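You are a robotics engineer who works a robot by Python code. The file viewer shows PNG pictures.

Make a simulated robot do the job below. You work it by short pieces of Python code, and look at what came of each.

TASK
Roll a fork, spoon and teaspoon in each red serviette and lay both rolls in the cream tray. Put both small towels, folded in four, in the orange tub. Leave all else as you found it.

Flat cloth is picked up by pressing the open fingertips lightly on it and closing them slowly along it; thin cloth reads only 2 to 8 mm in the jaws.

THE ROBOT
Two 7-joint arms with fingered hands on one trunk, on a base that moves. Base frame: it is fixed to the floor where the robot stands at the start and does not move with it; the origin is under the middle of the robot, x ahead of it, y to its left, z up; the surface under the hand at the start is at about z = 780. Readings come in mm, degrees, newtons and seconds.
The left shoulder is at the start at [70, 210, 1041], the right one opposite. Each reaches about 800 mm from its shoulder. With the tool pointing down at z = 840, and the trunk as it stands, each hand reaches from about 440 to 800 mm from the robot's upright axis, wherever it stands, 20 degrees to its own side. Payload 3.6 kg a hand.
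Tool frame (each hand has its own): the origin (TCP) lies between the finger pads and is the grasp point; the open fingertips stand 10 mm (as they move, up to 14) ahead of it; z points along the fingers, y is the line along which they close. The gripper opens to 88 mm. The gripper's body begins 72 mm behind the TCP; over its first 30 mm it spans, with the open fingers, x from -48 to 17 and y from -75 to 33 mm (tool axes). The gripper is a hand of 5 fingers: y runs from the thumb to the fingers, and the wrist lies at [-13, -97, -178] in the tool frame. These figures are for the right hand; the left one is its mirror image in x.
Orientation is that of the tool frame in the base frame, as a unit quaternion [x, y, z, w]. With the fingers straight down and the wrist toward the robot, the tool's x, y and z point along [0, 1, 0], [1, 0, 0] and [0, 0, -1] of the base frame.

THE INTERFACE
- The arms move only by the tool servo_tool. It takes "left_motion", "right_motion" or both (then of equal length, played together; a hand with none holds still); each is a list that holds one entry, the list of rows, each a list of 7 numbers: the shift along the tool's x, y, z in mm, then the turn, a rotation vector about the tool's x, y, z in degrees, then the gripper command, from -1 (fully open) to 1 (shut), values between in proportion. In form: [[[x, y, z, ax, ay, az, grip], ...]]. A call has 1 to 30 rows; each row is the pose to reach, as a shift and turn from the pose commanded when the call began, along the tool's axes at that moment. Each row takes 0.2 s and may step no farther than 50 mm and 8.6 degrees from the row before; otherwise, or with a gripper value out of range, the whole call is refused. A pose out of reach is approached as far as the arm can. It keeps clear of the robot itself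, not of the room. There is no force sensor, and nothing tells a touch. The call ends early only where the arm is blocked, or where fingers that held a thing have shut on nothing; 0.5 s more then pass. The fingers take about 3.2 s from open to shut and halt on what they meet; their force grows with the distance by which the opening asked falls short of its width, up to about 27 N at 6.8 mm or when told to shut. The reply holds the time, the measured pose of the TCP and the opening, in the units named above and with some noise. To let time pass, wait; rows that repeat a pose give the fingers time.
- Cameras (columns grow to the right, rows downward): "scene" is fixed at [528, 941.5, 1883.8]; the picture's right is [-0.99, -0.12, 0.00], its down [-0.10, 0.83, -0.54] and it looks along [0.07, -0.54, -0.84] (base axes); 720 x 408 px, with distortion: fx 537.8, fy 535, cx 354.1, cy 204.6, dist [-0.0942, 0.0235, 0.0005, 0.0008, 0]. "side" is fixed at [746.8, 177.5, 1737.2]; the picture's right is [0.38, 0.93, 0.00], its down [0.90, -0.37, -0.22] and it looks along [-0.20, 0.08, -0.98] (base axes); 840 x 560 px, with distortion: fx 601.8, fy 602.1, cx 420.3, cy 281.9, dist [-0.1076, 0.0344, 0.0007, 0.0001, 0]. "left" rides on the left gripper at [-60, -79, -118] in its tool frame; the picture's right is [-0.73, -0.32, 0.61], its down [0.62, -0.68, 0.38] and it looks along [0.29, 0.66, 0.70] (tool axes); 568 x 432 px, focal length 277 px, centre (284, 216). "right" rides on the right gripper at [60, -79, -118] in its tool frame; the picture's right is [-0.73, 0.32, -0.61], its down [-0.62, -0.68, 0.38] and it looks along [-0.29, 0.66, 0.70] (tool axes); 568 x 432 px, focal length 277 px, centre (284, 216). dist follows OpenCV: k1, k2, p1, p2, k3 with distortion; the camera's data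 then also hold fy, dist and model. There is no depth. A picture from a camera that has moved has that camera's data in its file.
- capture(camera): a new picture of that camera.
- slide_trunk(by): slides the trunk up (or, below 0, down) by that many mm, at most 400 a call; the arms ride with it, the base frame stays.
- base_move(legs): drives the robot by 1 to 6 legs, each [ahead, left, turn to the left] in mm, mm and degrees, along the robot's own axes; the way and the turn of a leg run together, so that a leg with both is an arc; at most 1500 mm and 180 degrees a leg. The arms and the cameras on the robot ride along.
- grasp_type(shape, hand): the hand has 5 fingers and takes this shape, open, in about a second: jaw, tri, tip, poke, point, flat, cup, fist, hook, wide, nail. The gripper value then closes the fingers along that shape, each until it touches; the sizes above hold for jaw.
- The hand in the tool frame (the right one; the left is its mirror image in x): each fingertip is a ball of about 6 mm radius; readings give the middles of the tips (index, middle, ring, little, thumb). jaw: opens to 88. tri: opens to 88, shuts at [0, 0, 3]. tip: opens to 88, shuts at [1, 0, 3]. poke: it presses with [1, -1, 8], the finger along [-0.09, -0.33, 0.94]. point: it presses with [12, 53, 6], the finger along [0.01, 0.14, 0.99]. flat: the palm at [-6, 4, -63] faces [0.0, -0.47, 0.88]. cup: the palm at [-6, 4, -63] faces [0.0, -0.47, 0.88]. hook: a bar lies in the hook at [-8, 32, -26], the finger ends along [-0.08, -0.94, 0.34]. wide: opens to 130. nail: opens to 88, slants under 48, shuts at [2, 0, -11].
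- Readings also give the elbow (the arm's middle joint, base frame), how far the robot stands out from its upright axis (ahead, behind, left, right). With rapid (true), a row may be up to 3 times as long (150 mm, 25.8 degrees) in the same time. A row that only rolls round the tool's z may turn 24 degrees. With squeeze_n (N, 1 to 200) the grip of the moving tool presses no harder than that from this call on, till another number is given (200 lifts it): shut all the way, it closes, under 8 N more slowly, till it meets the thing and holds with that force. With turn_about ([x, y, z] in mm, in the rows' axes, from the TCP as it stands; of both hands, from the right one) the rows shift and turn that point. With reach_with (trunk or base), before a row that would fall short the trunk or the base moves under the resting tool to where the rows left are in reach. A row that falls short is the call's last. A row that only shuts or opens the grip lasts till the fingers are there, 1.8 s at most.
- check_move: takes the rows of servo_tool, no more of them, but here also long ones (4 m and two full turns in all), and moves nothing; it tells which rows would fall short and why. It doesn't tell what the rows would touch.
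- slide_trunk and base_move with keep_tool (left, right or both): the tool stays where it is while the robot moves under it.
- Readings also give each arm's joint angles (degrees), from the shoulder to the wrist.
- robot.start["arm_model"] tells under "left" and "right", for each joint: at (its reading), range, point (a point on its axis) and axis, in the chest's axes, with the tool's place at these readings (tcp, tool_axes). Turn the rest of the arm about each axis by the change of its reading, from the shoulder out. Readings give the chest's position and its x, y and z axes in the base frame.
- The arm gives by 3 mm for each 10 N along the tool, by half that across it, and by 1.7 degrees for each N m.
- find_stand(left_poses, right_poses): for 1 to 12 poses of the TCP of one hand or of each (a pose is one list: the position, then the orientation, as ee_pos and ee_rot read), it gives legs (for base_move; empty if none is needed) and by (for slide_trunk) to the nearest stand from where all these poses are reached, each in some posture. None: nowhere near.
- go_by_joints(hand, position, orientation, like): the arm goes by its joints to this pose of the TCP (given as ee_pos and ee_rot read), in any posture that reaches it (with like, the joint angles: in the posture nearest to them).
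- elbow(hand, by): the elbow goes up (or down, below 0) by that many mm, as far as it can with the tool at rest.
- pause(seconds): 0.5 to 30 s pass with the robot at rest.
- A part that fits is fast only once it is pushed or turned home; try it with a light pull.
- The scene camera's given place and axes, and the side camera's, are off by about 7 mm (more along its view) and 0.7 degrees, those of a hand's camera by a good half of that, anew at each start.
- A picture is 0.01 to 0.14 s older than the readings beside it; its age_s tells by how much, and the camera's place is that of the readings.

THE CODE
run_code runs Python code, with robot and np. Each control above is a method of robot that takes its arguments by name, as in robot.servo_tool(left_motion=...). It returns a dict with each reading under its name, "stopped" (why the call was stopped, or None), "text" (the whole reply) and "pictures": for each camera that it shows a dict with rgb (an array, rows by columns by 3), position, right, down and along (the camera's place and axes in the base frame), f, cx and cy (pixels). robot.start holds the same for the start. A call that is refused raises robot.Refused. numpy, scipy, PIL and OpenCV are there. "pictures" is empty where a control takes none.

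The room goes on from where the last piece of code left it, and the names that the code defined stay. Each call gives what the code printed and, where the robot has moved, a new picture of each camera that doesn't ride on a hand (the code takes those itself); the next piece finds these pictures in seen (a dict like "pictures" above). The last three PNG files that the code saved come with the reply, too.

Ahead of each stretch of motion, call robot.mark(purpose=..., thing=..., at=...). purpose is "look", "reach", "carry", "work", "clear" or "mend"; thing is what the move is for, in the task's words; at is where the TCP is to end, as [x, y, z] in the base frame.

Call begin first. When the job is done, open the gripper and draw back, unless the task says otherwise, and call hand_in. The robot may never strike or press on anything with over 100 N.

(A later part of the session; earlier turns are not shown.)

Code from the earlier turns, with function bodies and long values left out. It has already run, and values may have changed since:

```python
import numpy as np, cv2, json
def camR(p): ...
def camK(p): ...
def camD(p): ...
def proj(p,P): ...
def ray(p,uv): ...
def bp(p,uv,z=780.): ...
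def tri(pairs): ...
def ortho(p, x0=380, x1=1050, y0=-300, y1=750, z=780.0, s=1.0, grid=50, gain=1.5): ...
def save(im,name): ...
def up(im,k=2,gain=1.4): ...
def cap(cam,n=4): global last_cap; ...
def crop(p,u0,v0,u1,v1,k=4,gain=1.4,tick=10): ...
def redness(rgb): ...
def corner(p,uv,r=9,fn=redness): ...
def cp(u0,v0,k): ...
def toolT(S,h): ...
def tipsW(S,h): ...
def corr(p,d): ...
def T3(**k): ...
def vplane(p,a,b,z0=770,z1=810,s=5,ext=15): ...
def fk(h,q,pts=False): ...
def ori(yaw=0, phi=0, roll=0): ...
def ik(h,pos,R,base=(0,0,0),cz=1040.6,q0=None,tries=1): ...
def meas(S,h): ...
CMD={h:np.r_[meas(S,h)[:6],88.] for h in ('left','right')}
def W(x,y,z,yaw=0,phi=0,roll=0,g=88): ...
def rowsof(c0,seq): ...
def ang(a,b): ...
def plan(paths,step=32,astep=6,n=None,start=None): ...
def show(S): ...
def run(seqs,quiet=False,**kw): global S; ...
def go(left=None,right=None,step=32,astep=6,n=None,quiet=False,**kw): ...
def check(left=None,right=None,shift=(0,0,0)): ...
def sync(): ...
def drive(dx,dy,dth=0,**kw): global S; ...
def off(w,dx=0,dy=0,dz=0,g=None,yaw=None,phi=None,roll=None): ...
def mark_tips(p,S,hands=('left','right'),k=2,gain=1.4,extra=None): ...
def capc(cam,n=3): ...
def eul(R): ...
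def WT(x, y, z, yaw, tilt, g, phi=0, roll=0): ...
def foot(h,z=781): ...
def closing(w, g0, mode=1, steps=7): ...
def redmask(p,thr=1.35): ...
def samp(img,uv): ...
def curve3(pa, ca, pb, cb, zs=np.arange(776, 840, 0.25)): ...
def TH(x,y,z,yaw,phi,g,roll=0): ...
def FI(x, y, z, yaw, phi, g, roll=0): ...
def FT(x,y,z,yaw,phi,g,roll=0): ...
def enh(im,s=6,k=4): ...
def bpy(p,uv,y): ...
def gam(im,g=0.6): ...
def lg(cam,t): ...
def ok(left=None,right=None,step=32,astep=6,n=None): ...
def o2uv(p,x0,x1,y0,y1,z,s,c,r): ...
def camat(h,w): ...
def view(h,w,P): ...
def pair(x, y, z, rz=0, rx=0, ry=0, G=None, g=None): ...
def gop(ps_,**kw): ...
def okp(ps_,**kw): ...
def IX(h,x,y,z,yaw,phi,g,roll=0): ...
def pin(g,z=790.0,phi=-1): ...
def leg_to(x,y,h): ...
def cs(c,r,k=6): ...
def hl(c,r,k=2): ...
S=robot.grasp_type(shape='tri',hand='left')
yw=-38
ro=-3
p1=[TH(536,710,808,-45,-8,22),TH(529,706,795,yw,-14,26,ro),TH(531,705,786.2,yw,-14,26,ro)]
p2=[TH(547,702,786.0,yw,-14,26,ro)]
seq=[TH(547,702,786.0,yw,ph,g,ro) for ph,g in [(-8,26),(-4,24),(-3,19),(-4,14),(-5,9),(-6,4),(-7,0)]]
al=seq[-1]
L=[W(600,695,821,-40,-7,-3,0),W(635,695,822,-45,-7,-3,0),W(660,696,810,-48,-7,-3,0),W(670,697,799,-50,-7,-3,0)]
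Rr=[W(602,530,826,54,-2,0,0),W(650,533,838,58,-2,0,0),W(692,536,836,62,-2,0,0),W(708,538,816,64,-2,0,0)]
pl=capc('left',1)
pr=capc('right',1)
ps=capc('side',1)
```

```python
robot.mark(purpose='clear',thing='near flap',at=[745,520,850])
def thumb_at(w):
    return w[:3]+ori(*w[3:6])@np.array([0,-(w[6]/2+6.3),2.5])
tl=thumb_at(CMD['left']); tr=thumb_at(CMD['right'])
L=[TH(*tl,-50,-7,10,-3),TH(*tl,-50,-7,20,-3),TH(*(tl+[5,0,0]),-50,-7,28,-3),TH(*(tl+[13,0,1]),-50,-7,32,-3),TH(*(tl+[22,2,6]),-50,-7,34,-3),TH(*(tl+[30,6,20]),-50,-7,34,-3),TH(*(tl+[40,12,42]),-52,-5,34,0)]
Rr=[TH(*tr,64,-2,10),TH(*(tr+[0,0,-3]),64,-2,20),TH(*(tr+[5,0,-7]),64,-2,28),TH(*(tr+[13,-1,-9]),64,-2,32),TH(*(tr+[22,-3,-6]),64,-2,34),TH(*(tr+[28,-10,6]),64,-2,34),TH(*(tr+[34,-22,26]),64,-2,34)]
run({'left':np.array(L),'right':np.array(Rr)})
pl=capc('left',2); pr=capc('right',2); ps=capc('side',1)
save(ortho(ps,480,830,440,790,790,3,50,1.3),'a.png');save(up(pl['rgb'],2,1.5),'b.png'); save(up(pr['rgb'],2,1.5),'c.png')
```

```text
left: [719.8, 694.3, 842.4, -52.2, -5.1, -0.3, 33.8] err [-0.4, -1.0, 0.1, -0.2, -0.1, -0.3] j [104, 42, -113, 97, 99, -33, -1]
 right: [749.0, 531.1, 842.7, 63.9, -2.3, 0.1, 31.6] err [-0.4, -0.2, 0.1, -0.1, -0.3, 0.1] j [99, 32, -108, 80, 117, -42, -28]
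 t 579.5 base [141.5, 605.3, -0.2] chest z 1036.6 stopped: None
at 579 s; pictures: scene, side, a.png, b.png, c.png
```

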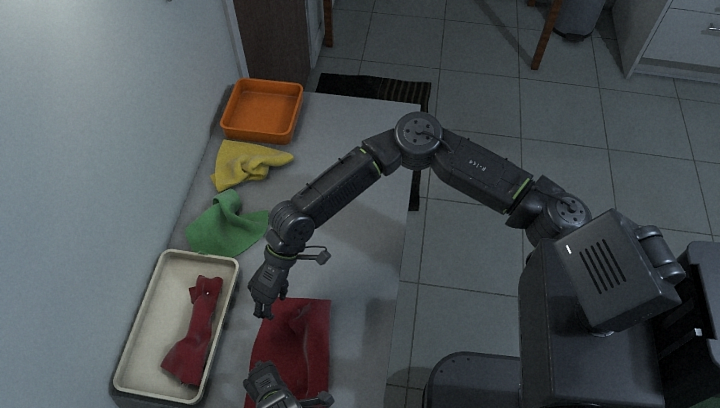

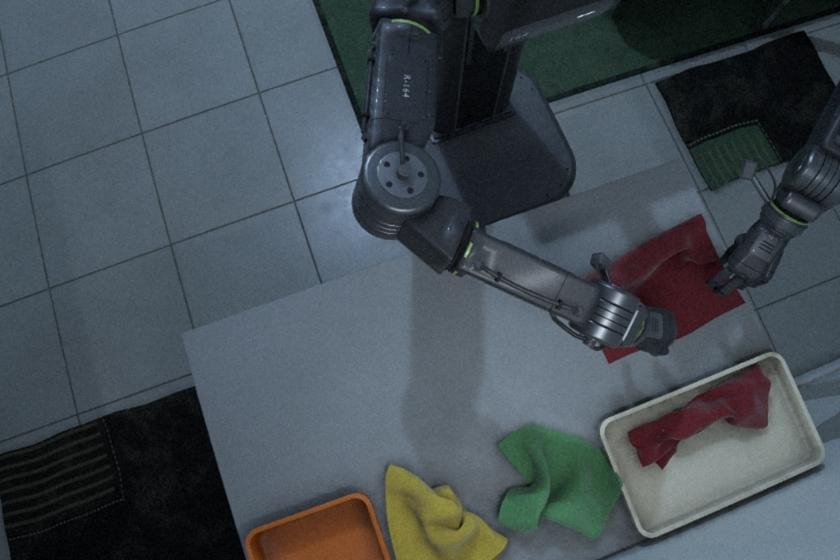

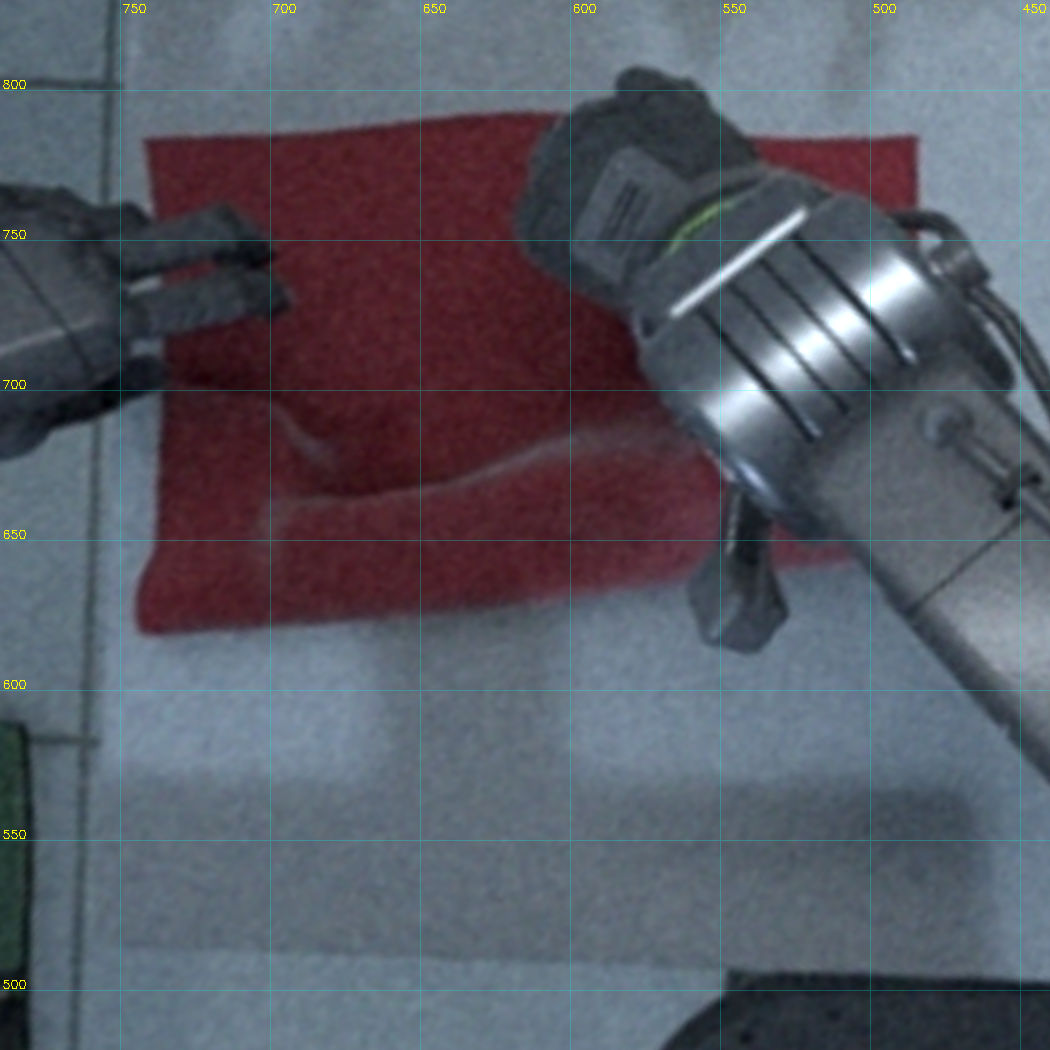

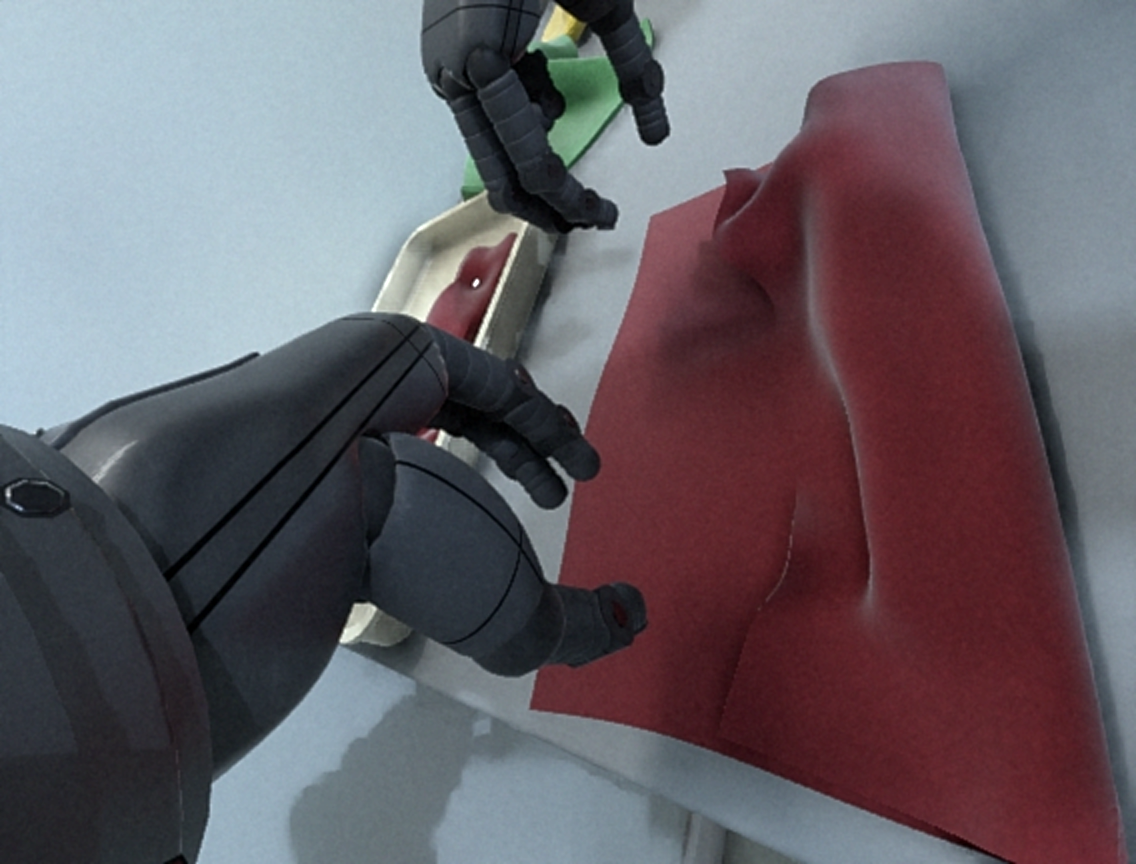

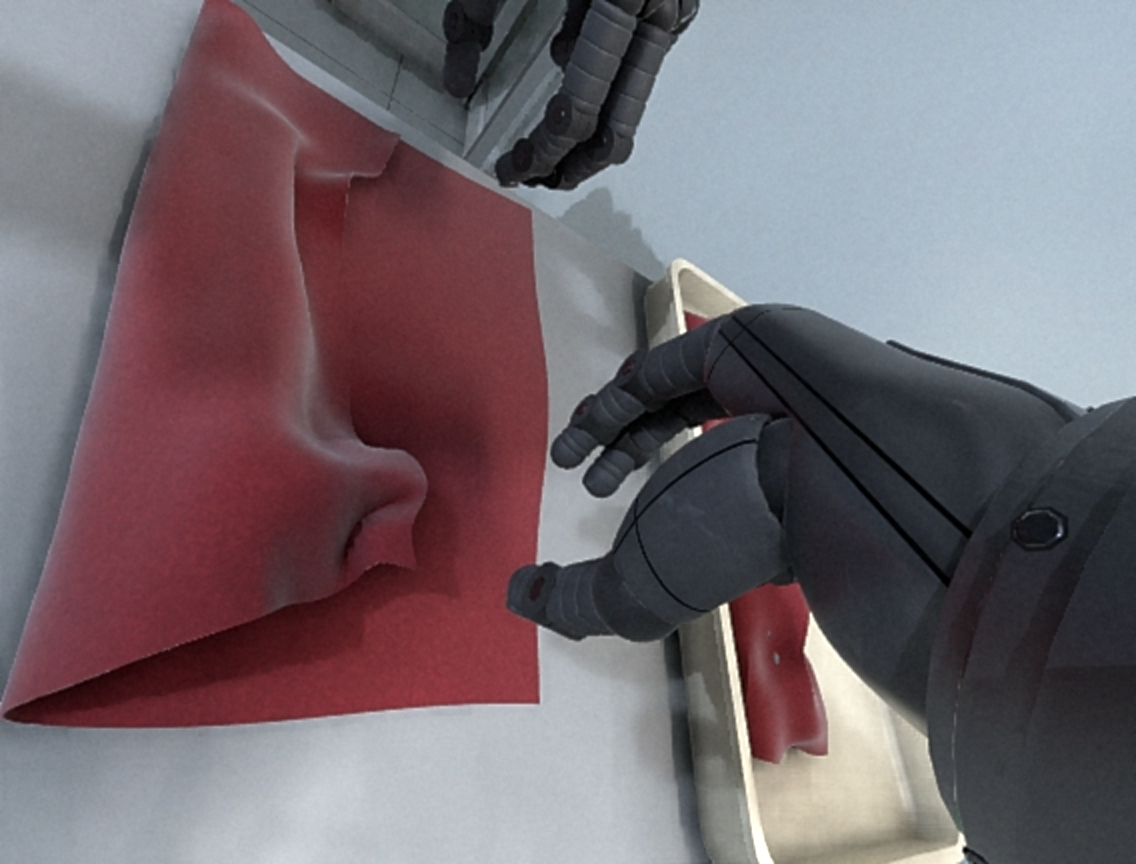

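```python
print('fl',tri([(pl,hl(530,709)),(pr,hl(533,210))])); print('fr',tri([(pl,hl(651,216)),(pr,hl(539,702))]))
print('flap corner r',tri([(pl,hl(724,170)),(pr,hl(415,570))])); print('flap corner l',tri([(pl,hl(718,738)),(pr,hl(401,135))]))
curve3(pr,[hl(*p) for p in [(538,620),(540,540),(546,460),(548,400),(543,340),(536,280)]],pl,[hl(*p) for p in [(651,216),(643,260),(632,300),(618,340),(600,385),(588,425),(570,510),(558,580),(540,665),(530,709)]])
for yw in (90,100,110):
    wl=TH(775,733,786,-yw,-1,34); wr=TH(775,494,786,yw,-2,34)
    print(yw,ok(left=[off(wl,dz=30),wl],right=[off(wr,dz=30),wr]))
```

```text
fl (array([781.79719152, 744.57274398, 781.65418827]), [np.float64(1.3750683750497597), np.float64(1.3750683750496293)])
fr (array([781.47858865, 487.73027526, 782.04628881]), [np.float64(0.6453309354909101), np.float64(0.645330935490997)])
flap corner r (array([717.82154618, 519.29837794, 811.96415407]), [np.float64(0.45721994243749264), np.float64(0.4572199424373347)])
flap corner l (array([701.2258575 , 734.78486689, 786.34508754]), [np.float64(0.5834718172900786), np.float64(0.583471817290463)])
(268.75, 309.75) [786.7 517.3 776. ] 1.6 776.0 784.0
(269.75, 269.75) [788.4 550.  776. ] 1.7 776.0 780.0
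(272.75, 229.75) [792.6 588.8 776. ] 0.8 776.0 779.25
(273.75, 199.75) [794.8 622.3 776. ] 1.2 776.0 783.0
(271.25, 169.75) [792.7 658.6 776. ] 1.2 776.0 784.75
(267.75, 139.75) [788.9 698.7 776. ] 1.3 776.0 788.75
90 True
100 True
left hand would fall short: row 12, 13, 14, 15 (row 12: joint 5, 6 at its end (1 is at the shoulder); short by 4.0 mm and 2.0 degrees; no clear posture reaches the last pose from here; it does with the base 100.0 mm ahead and 0.0 to the left; it does with the tool turned by [6.0, -14.0, 0.0] degrees about the base axes; with reach_with the robot looks for a place from which the rows are in reach)
110 False
at 579 s; pictures: scene, side
```

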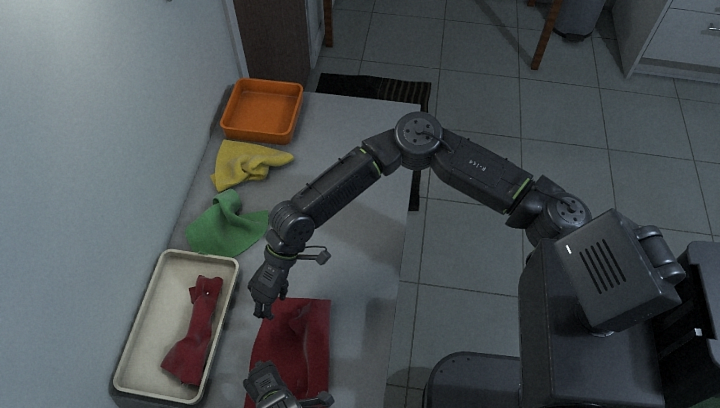

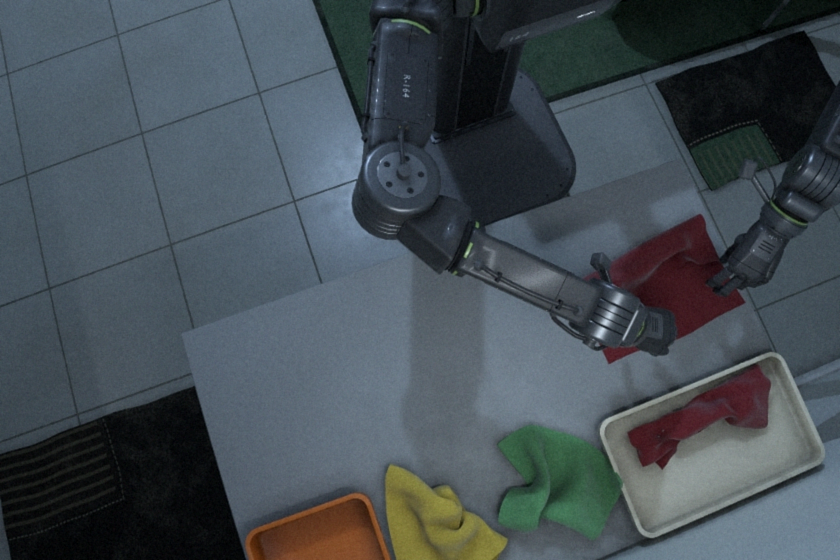

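```python
robot.mark(purpose='reach',thing='far corners of the second serviette',at=[770,518,789])
g0=34
wl=TH(773,735.5,786.5,-97,-1,g0); wr=TH(773,495,786.5,97,-2,g0); wl[2]=788.7; wr[2]=788.7
go(left=[off(wl,dz=34,dx=-8,yaw=-88),off(wl,dz=8)],right=[off(wr,dz=34,dx=-3,yaw=90),off(wr,dz=8)],step=14,astep=6)
print(tipsW(S,'left').round(1)[[0,1,4]]); print(tipsW(S,'right').round(1)[[0,1,4]])
pl=capc('left',1); pr=capc('right',1)
save(mark_tips(pl,S,k=2,gain=1.3),'b.png'); save(mark_tips(pr,S,k=2,gain=1.3),'c.png')
```

```text
left: [771.2, 712.2, 796.4, -97.2, -1.3, -0.3, 34.0] err [1.0, -0.2, -0.3, -0.2, -0.3, -0.3] j [85, 21, -92, 43, 128, -76, -82]
 right: [770.4, 517.8, 796.5, 97.0, -2.0, 0.1, 31.6] err [0.2, -0.2, -0.2, -0.0, 0.0, 0.1] j [85, 17, -93, 42, 128, -74, -80]
 t 582.4 base [141.6, 605.3, -0.2] chest z 1037.0 stopped: None
[[761.4 689.5 794.1]
 [775.5 688.1 794.3]
 [773.3 734.8 794. ]]
[[760.5 539.6 794.4]
 [775.9 541.8 795.1]
 [773.3 494.9 793.6]]
at 582 s; pictures: scene, side, b.png, c.png
```

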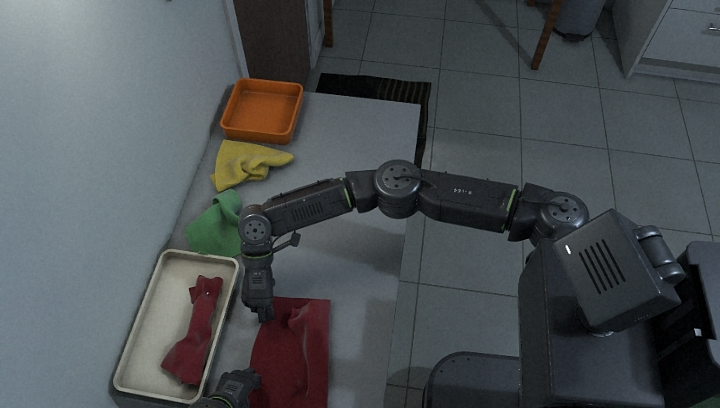

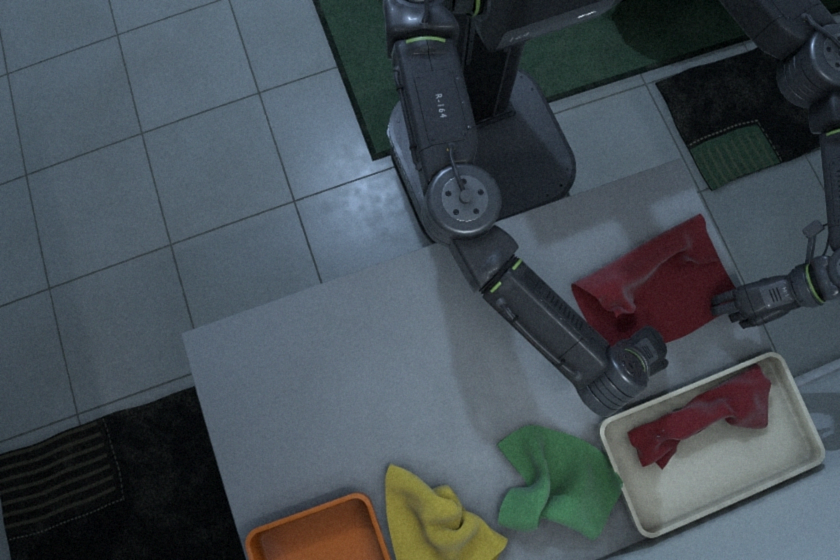

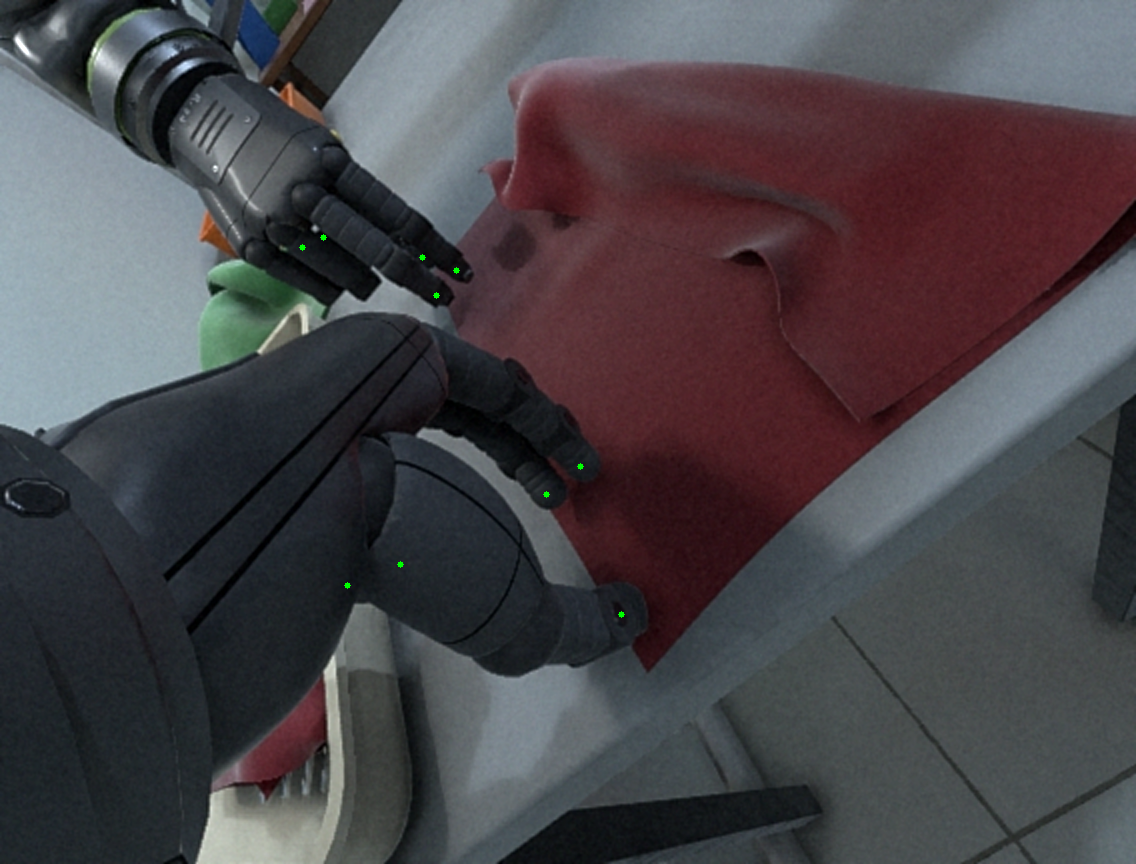

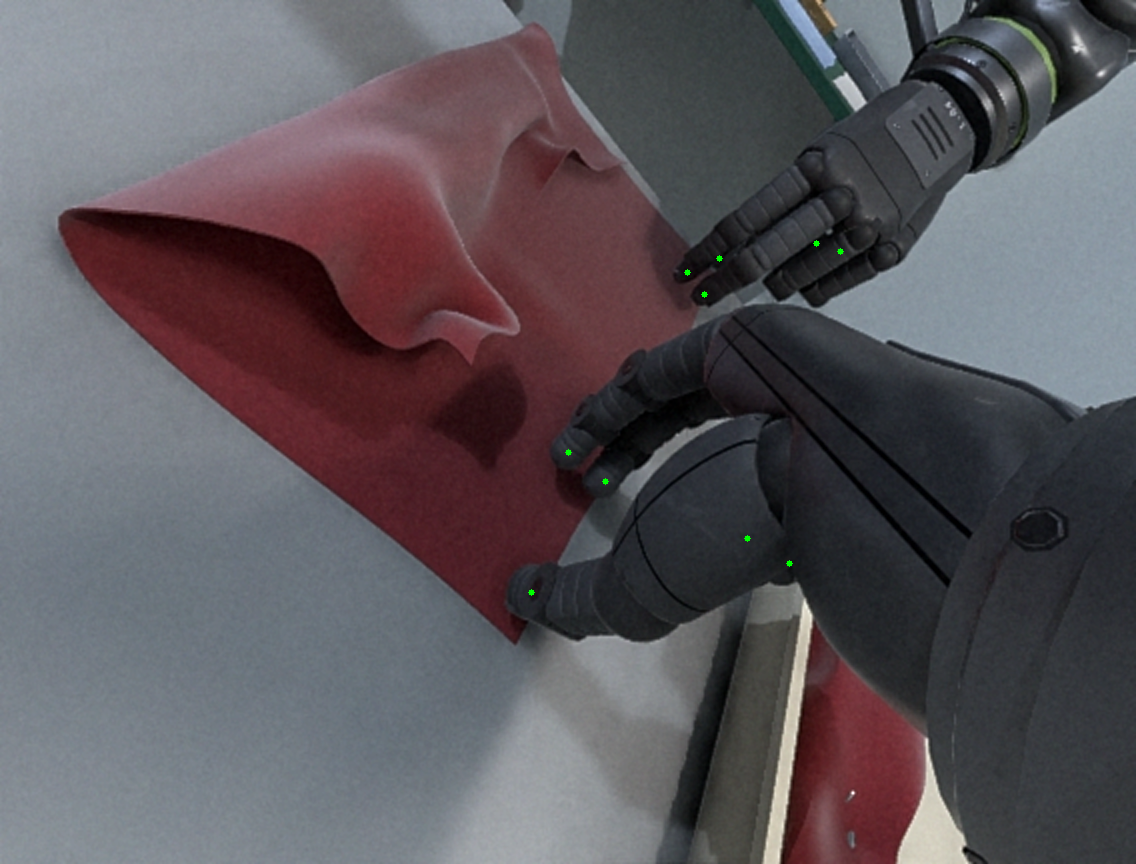

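```python
wl[2]=787.7; wr[2]=787.9; wl=off(wl,phi=-2)
go(left=[wl],right=[wr],step=4,quiet=True)
cl=closing(wl,g0,0.7,7); cr=closing(wr,g0,0.7,7)
al=off(cl[-1],phi=-3); ar=off(cr[-1],phi=-3)
run({'left':np.array(cl+[al]*3+[off(al,dz=1.5)]*4),'right':np.array(cr+[ar]*3+[off(ar,dz=1.5)]*4)},squeeze_n=8)
print(tipsW(S,'left').round(1)[[0,1,4]]); print(tipsW(S,'right').round(1)[[0,1,4]])
pl=capc('left',1); pr=capc('right',1)
save(up(pl['rgb'],2,1.5),'b.png'); save(up(pr['rgb'],2,1.5),'c.png')
```

```text
left: [769.2, 700.4, 789.4, -97.2, -3.1, -0.0, 7.5] err [0.5, -0.2, 0.2, -0.2, -0.1, -0.0] j [83, 21, -90, 43, 128, -74, -83]
 right: [768.7, 529.1, 791.2, 97.0, -3.0, -0.1, 0.0] err [-0.0, -0.7, 1.8, -0.0, 0.0, -0.1] j [84, 16, -92, 42, 128, -73, -80]
 t 586.9 base [141.6, 605.3, -0.2] chest z 1037.0 stopped: None
[[760.5 692.8 786.9]
 [775.5 692.1 787.9]
 [768.6 704.  787.8]]
[[762.2 527.4 789.1]
 [775.1 532.5 787.1]
 [771.2 521.1 787.8]]
at 587 s; pictures: scene, side, b.png, c.png
```

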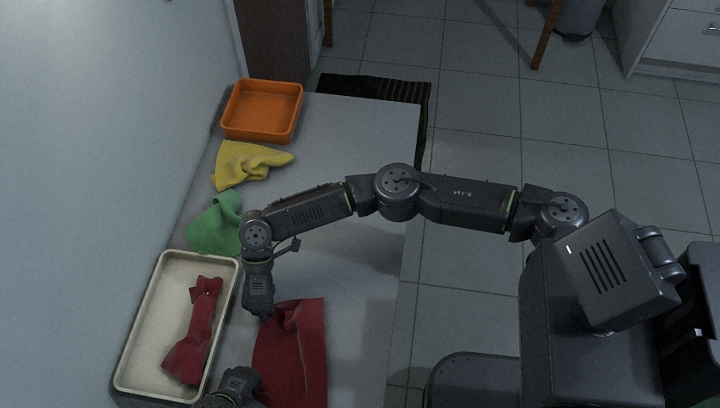

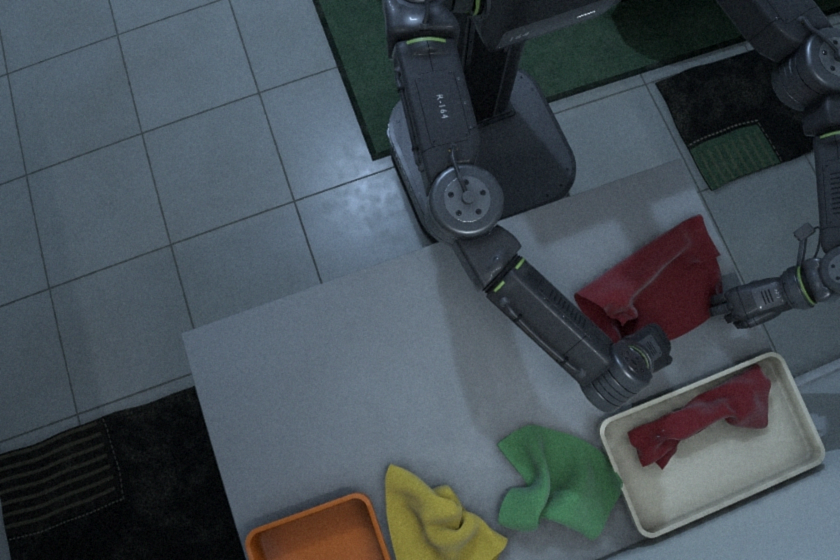

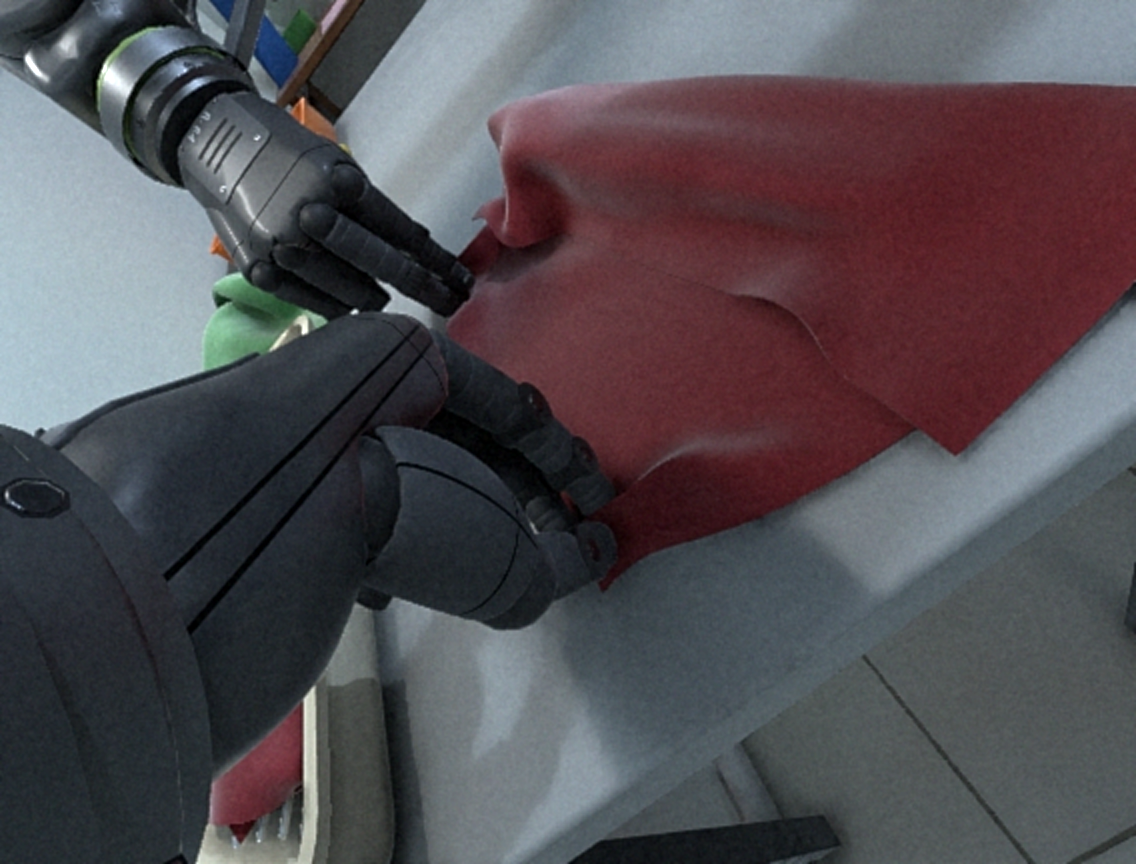

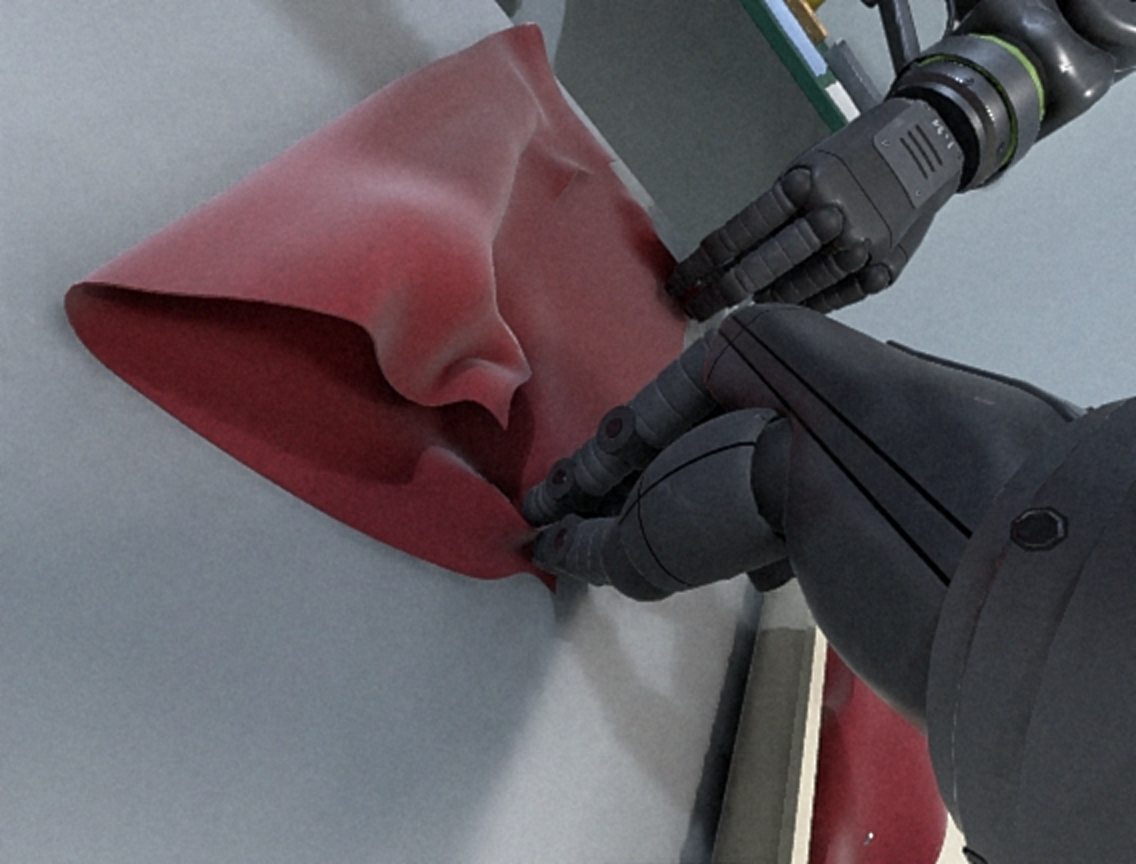

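```python
robot.mark(purpose='work',thing='far flap of the second serviette over the cutlery',at=[585,528,800])
try:
    go(left=[off(al,dz=4),off(al,dz=10,dx=-2,dy=-1),off(al,dz=28,dx=-9,dy=-1)],right=[off(ar,dz=4),off(ar,dz=10,dx=-2),off(ar,dz=28,dx=-9)],step=4,squeeze_n=8)
except Exception as e: print(e)
pl=capc('left',1); pr=capc('right',1)
save(up(pl['rgb'],2,1.5),'b.png'); save(up(pr['rgb'],2,1.5),'c.png')
```

```text
left: [759.9, 699.4, 816.2, -97.2, -3.1, -0.0, 7.1] err [0.2, -0.2, 0.5, -0.2, -0.1, -0.0] j [87, 24, -93, 51, 130, -73, -78]
 right: [760.4, 529.4, 815.9, 97.0, -2.9, 0.1, 0.0] err [0.7, -0.4, 0.0, -0.0, 0.1, 0.1] j [87, 20, -94, 49, 130, -72, -77]
 t 589.8 base [141.6, 605.3, -0.2] chest z 1037.6 stopped: None
at 590 s; pictures: scene, side, b.png, c.png
```

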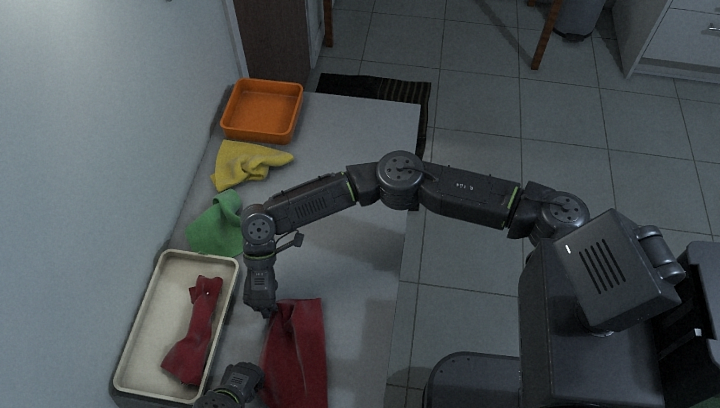

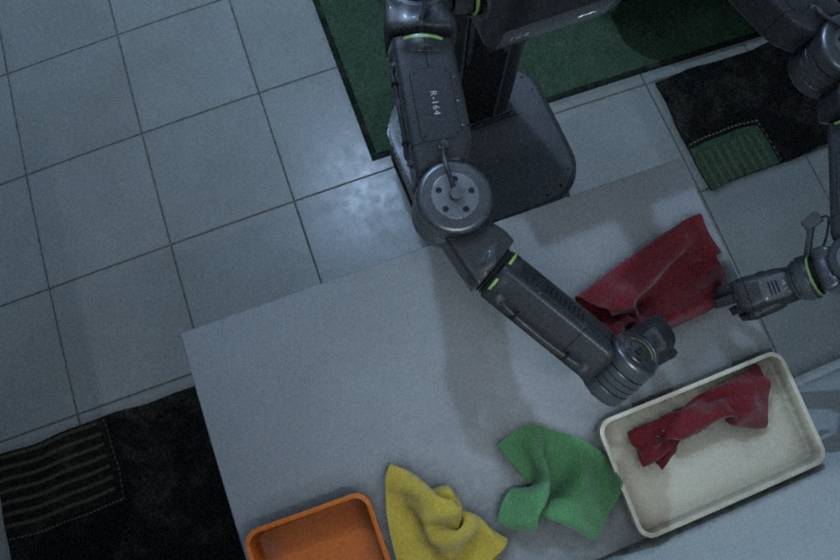

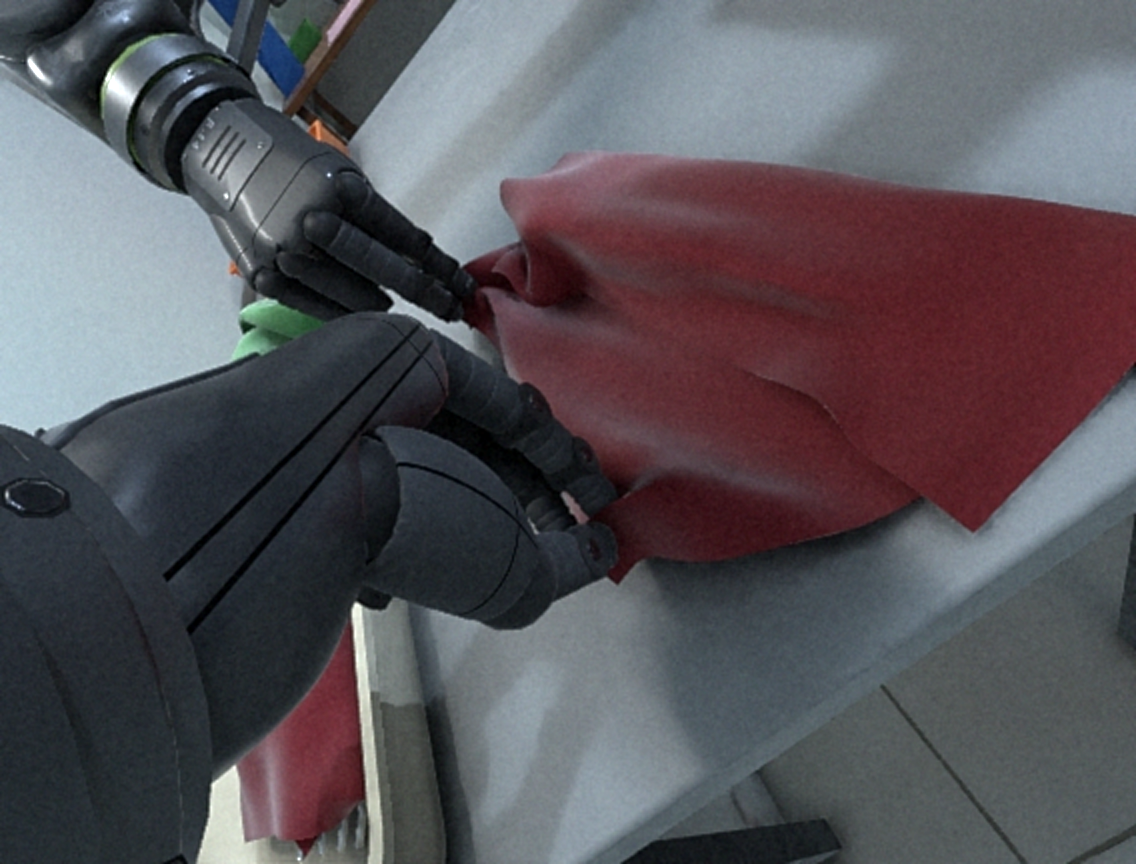

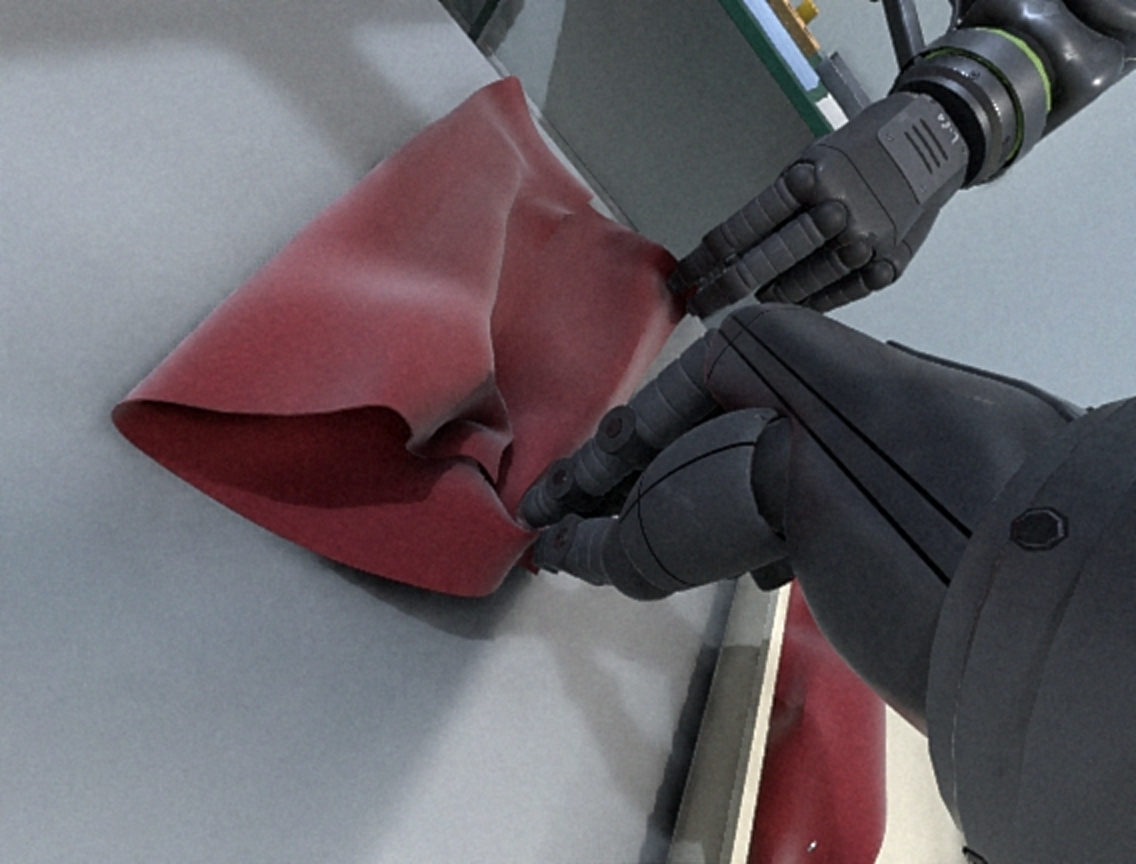

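```python
L=[W(735,697,852,-94,-3,0,0),W(695,695,872,-90,-3,0,0),W(650,695,874,-86,-3,0,0),W(608,695,858,-82,-3,0,0)]
Rr=[W(737,529,840,94,-3,0,0),W(704,528,849,90,-3,0,0),W(668,528,847,86,-3,0,0),W(636,528,839,82,-3,0,0)]
try:
    if ok(left=L,right=Rr,step=10): go(left=L,right=Rr,step=10,squeeze_n=8)
except Exception as e: print(e)
pl=capc('left',1); pr=capc('right',1); ps=capc('side',1)
save(ortho(ps,480,830,440,790,790,3,50,1.3),'a.png');save(up(pl['rgb'],2,1.5),'b.png'); save(up(pr['rgb'],2,1.5),'c.png')
```

```text
left: [608.1, 694.8, 858.2, -82.0, -2.9, -0.1, 6.8] err [0.1, -0.2, 0.2, 0.0, 0.1, -0.1] j [99, 52, -102, 112, 113, -48, -32]
 right: [635.8, 527.4, 839.4, 82.0, -3.0, -0.1, 0.0] err [-0.2, -0.6, 0.4, -0.0, 0.0, -0.1] j [98, 44, -104, 104, 115, -45, -34]
 t 595.2 base [141.6, 605.3, -0.2] chest z 1036.9 stopped: None
at 595 s; pictures: scene, side, a.png, b.png, c.png
```

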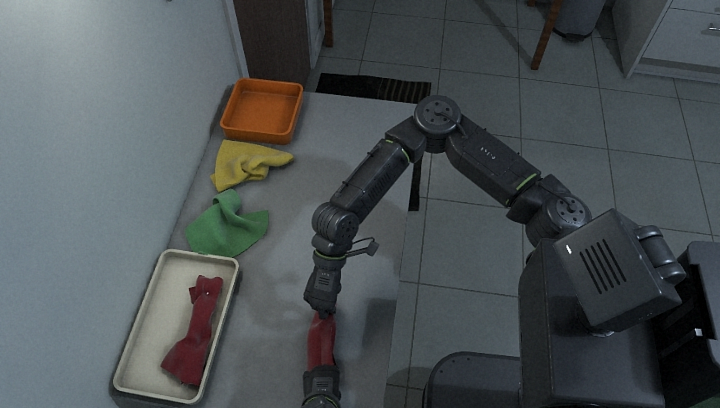

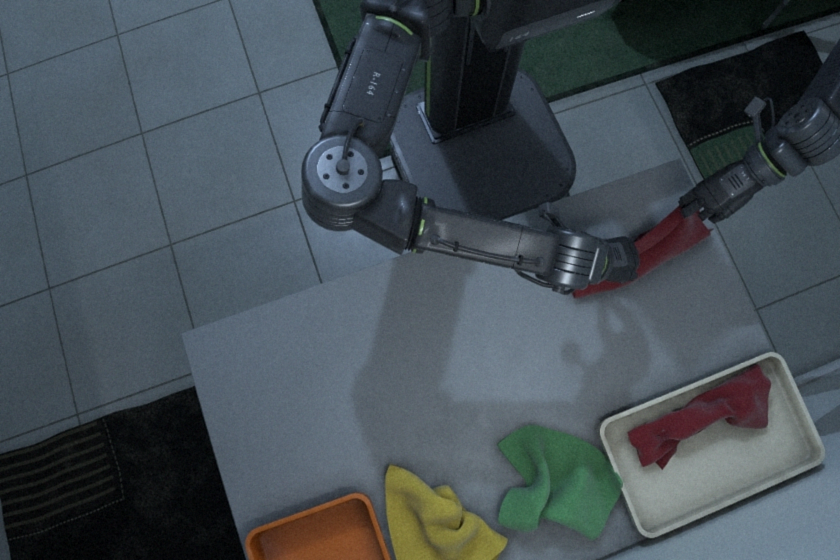

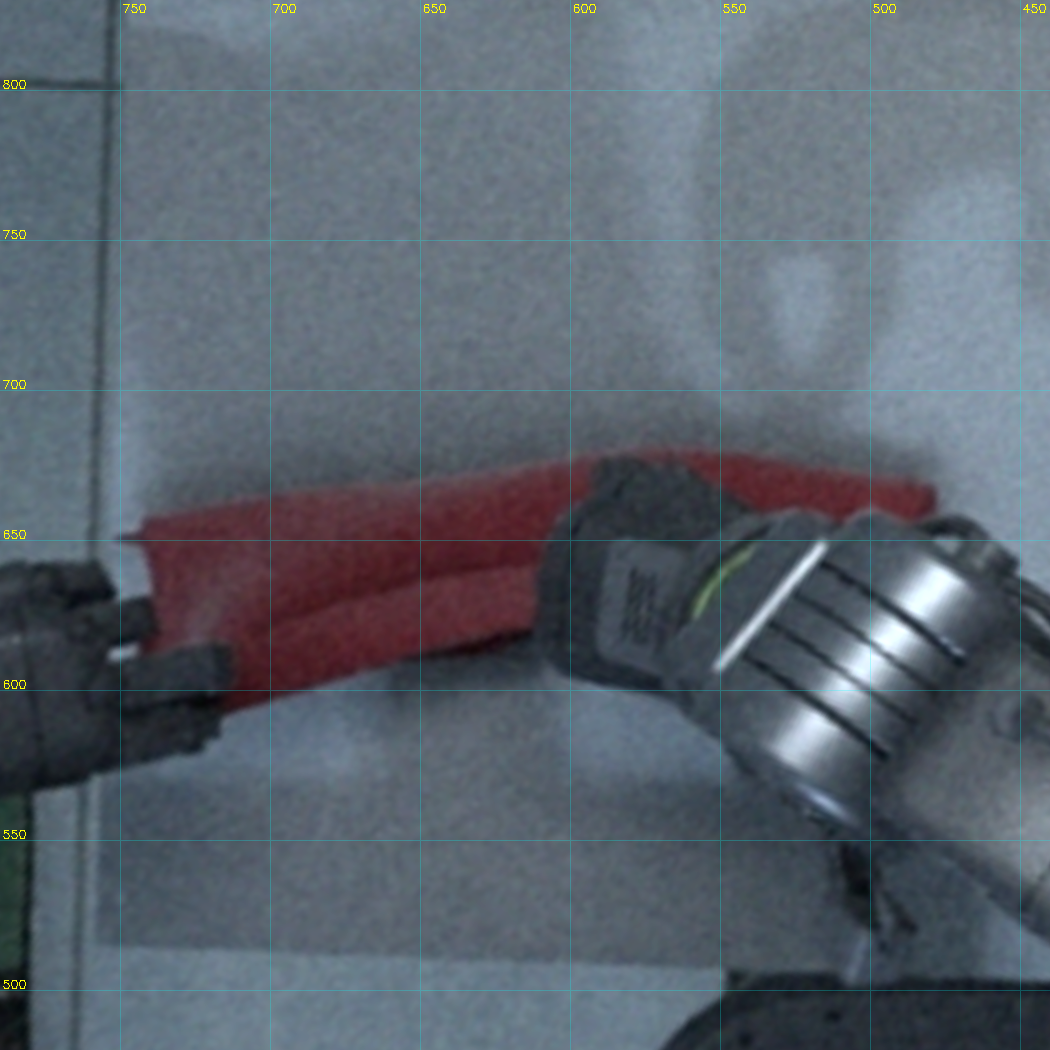

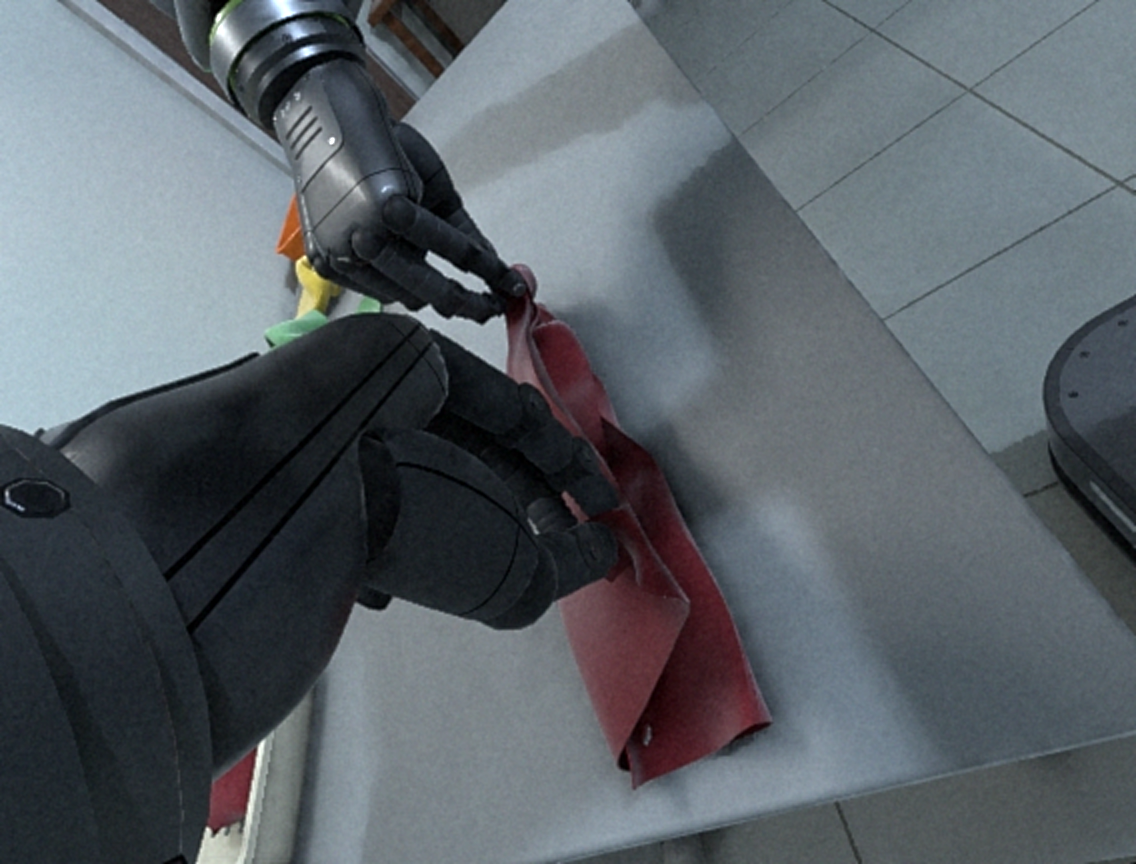

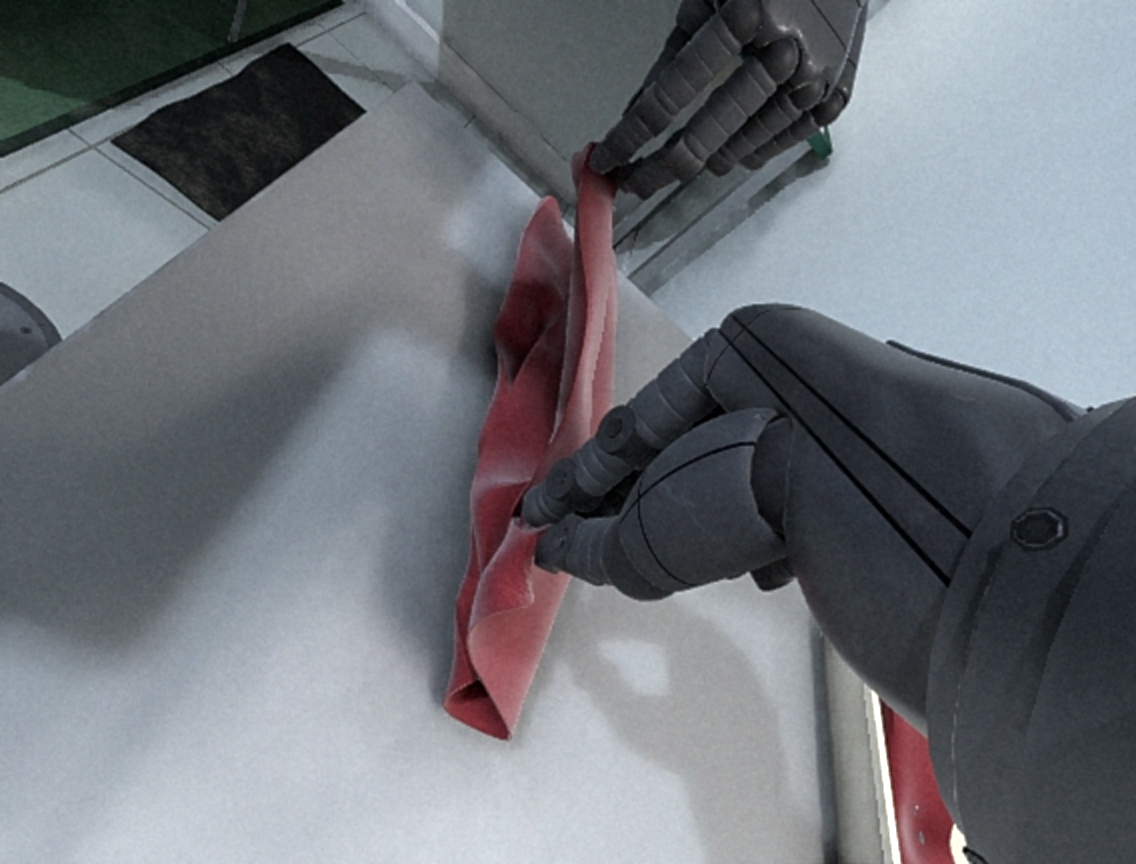

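```python
pl=capc('left',3); pr=capc('right',3)
save(crop(pl,240,120,410,410,4,1.7),'b.png'); save(crop(pr,200,60,330,380,4,1.6),'c.png')
print('shiny',bp(pl,hl(648,735),788))
for p in [(771,722),(745,660),(715,585),(680,510),(655,460),(612,410),(590,365),(562,322)]: print('L near',bp(pl,hl(*p),787).round(0))
for p in [(446,706),(457,610),(470,520),(478,450),(495,380),(500,310),(520,245),(548,197)]: print('R near',bp(pr,hl(*p),790).round(0))
print('right end', bp(pr,hl(508,738),783), 'left end',bp(pl,hl(620,765),783),bp(pl,hl(634,790),790))
```

```text
shiny [[643.3392343  730.50305501 788.        ]]
L near [[601. 739. 787.]]
L near [[602. 720. 787.]]
L near [[602. 693. 787.]]
L near [[604. 659. 787.]]
L near [[607. 632. 787.]]
L near [[619. 593. 787.]]
L near [[623. 557. 787.]]
L near [[632. 511. 787.]]
R near [[641. 483. 790.]]
R near [[635. 510. 790.]]
R near [[628. 541. 790.]]
R near [[621. 568. 790.]]
R near [[617. 604. 790.]]
R near [[607. 642. 790.]]
R near [[602. 693. 790.]]
R near [[605. 749. 790.]]
right end [[669.36184838 482.29710741 783.        ]] left end [[660.25119717 735.18480978 783.        ]] [[652.46356007 744.60401525 790.        ]]
at 595 s; pictures: b.png, c.png
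```

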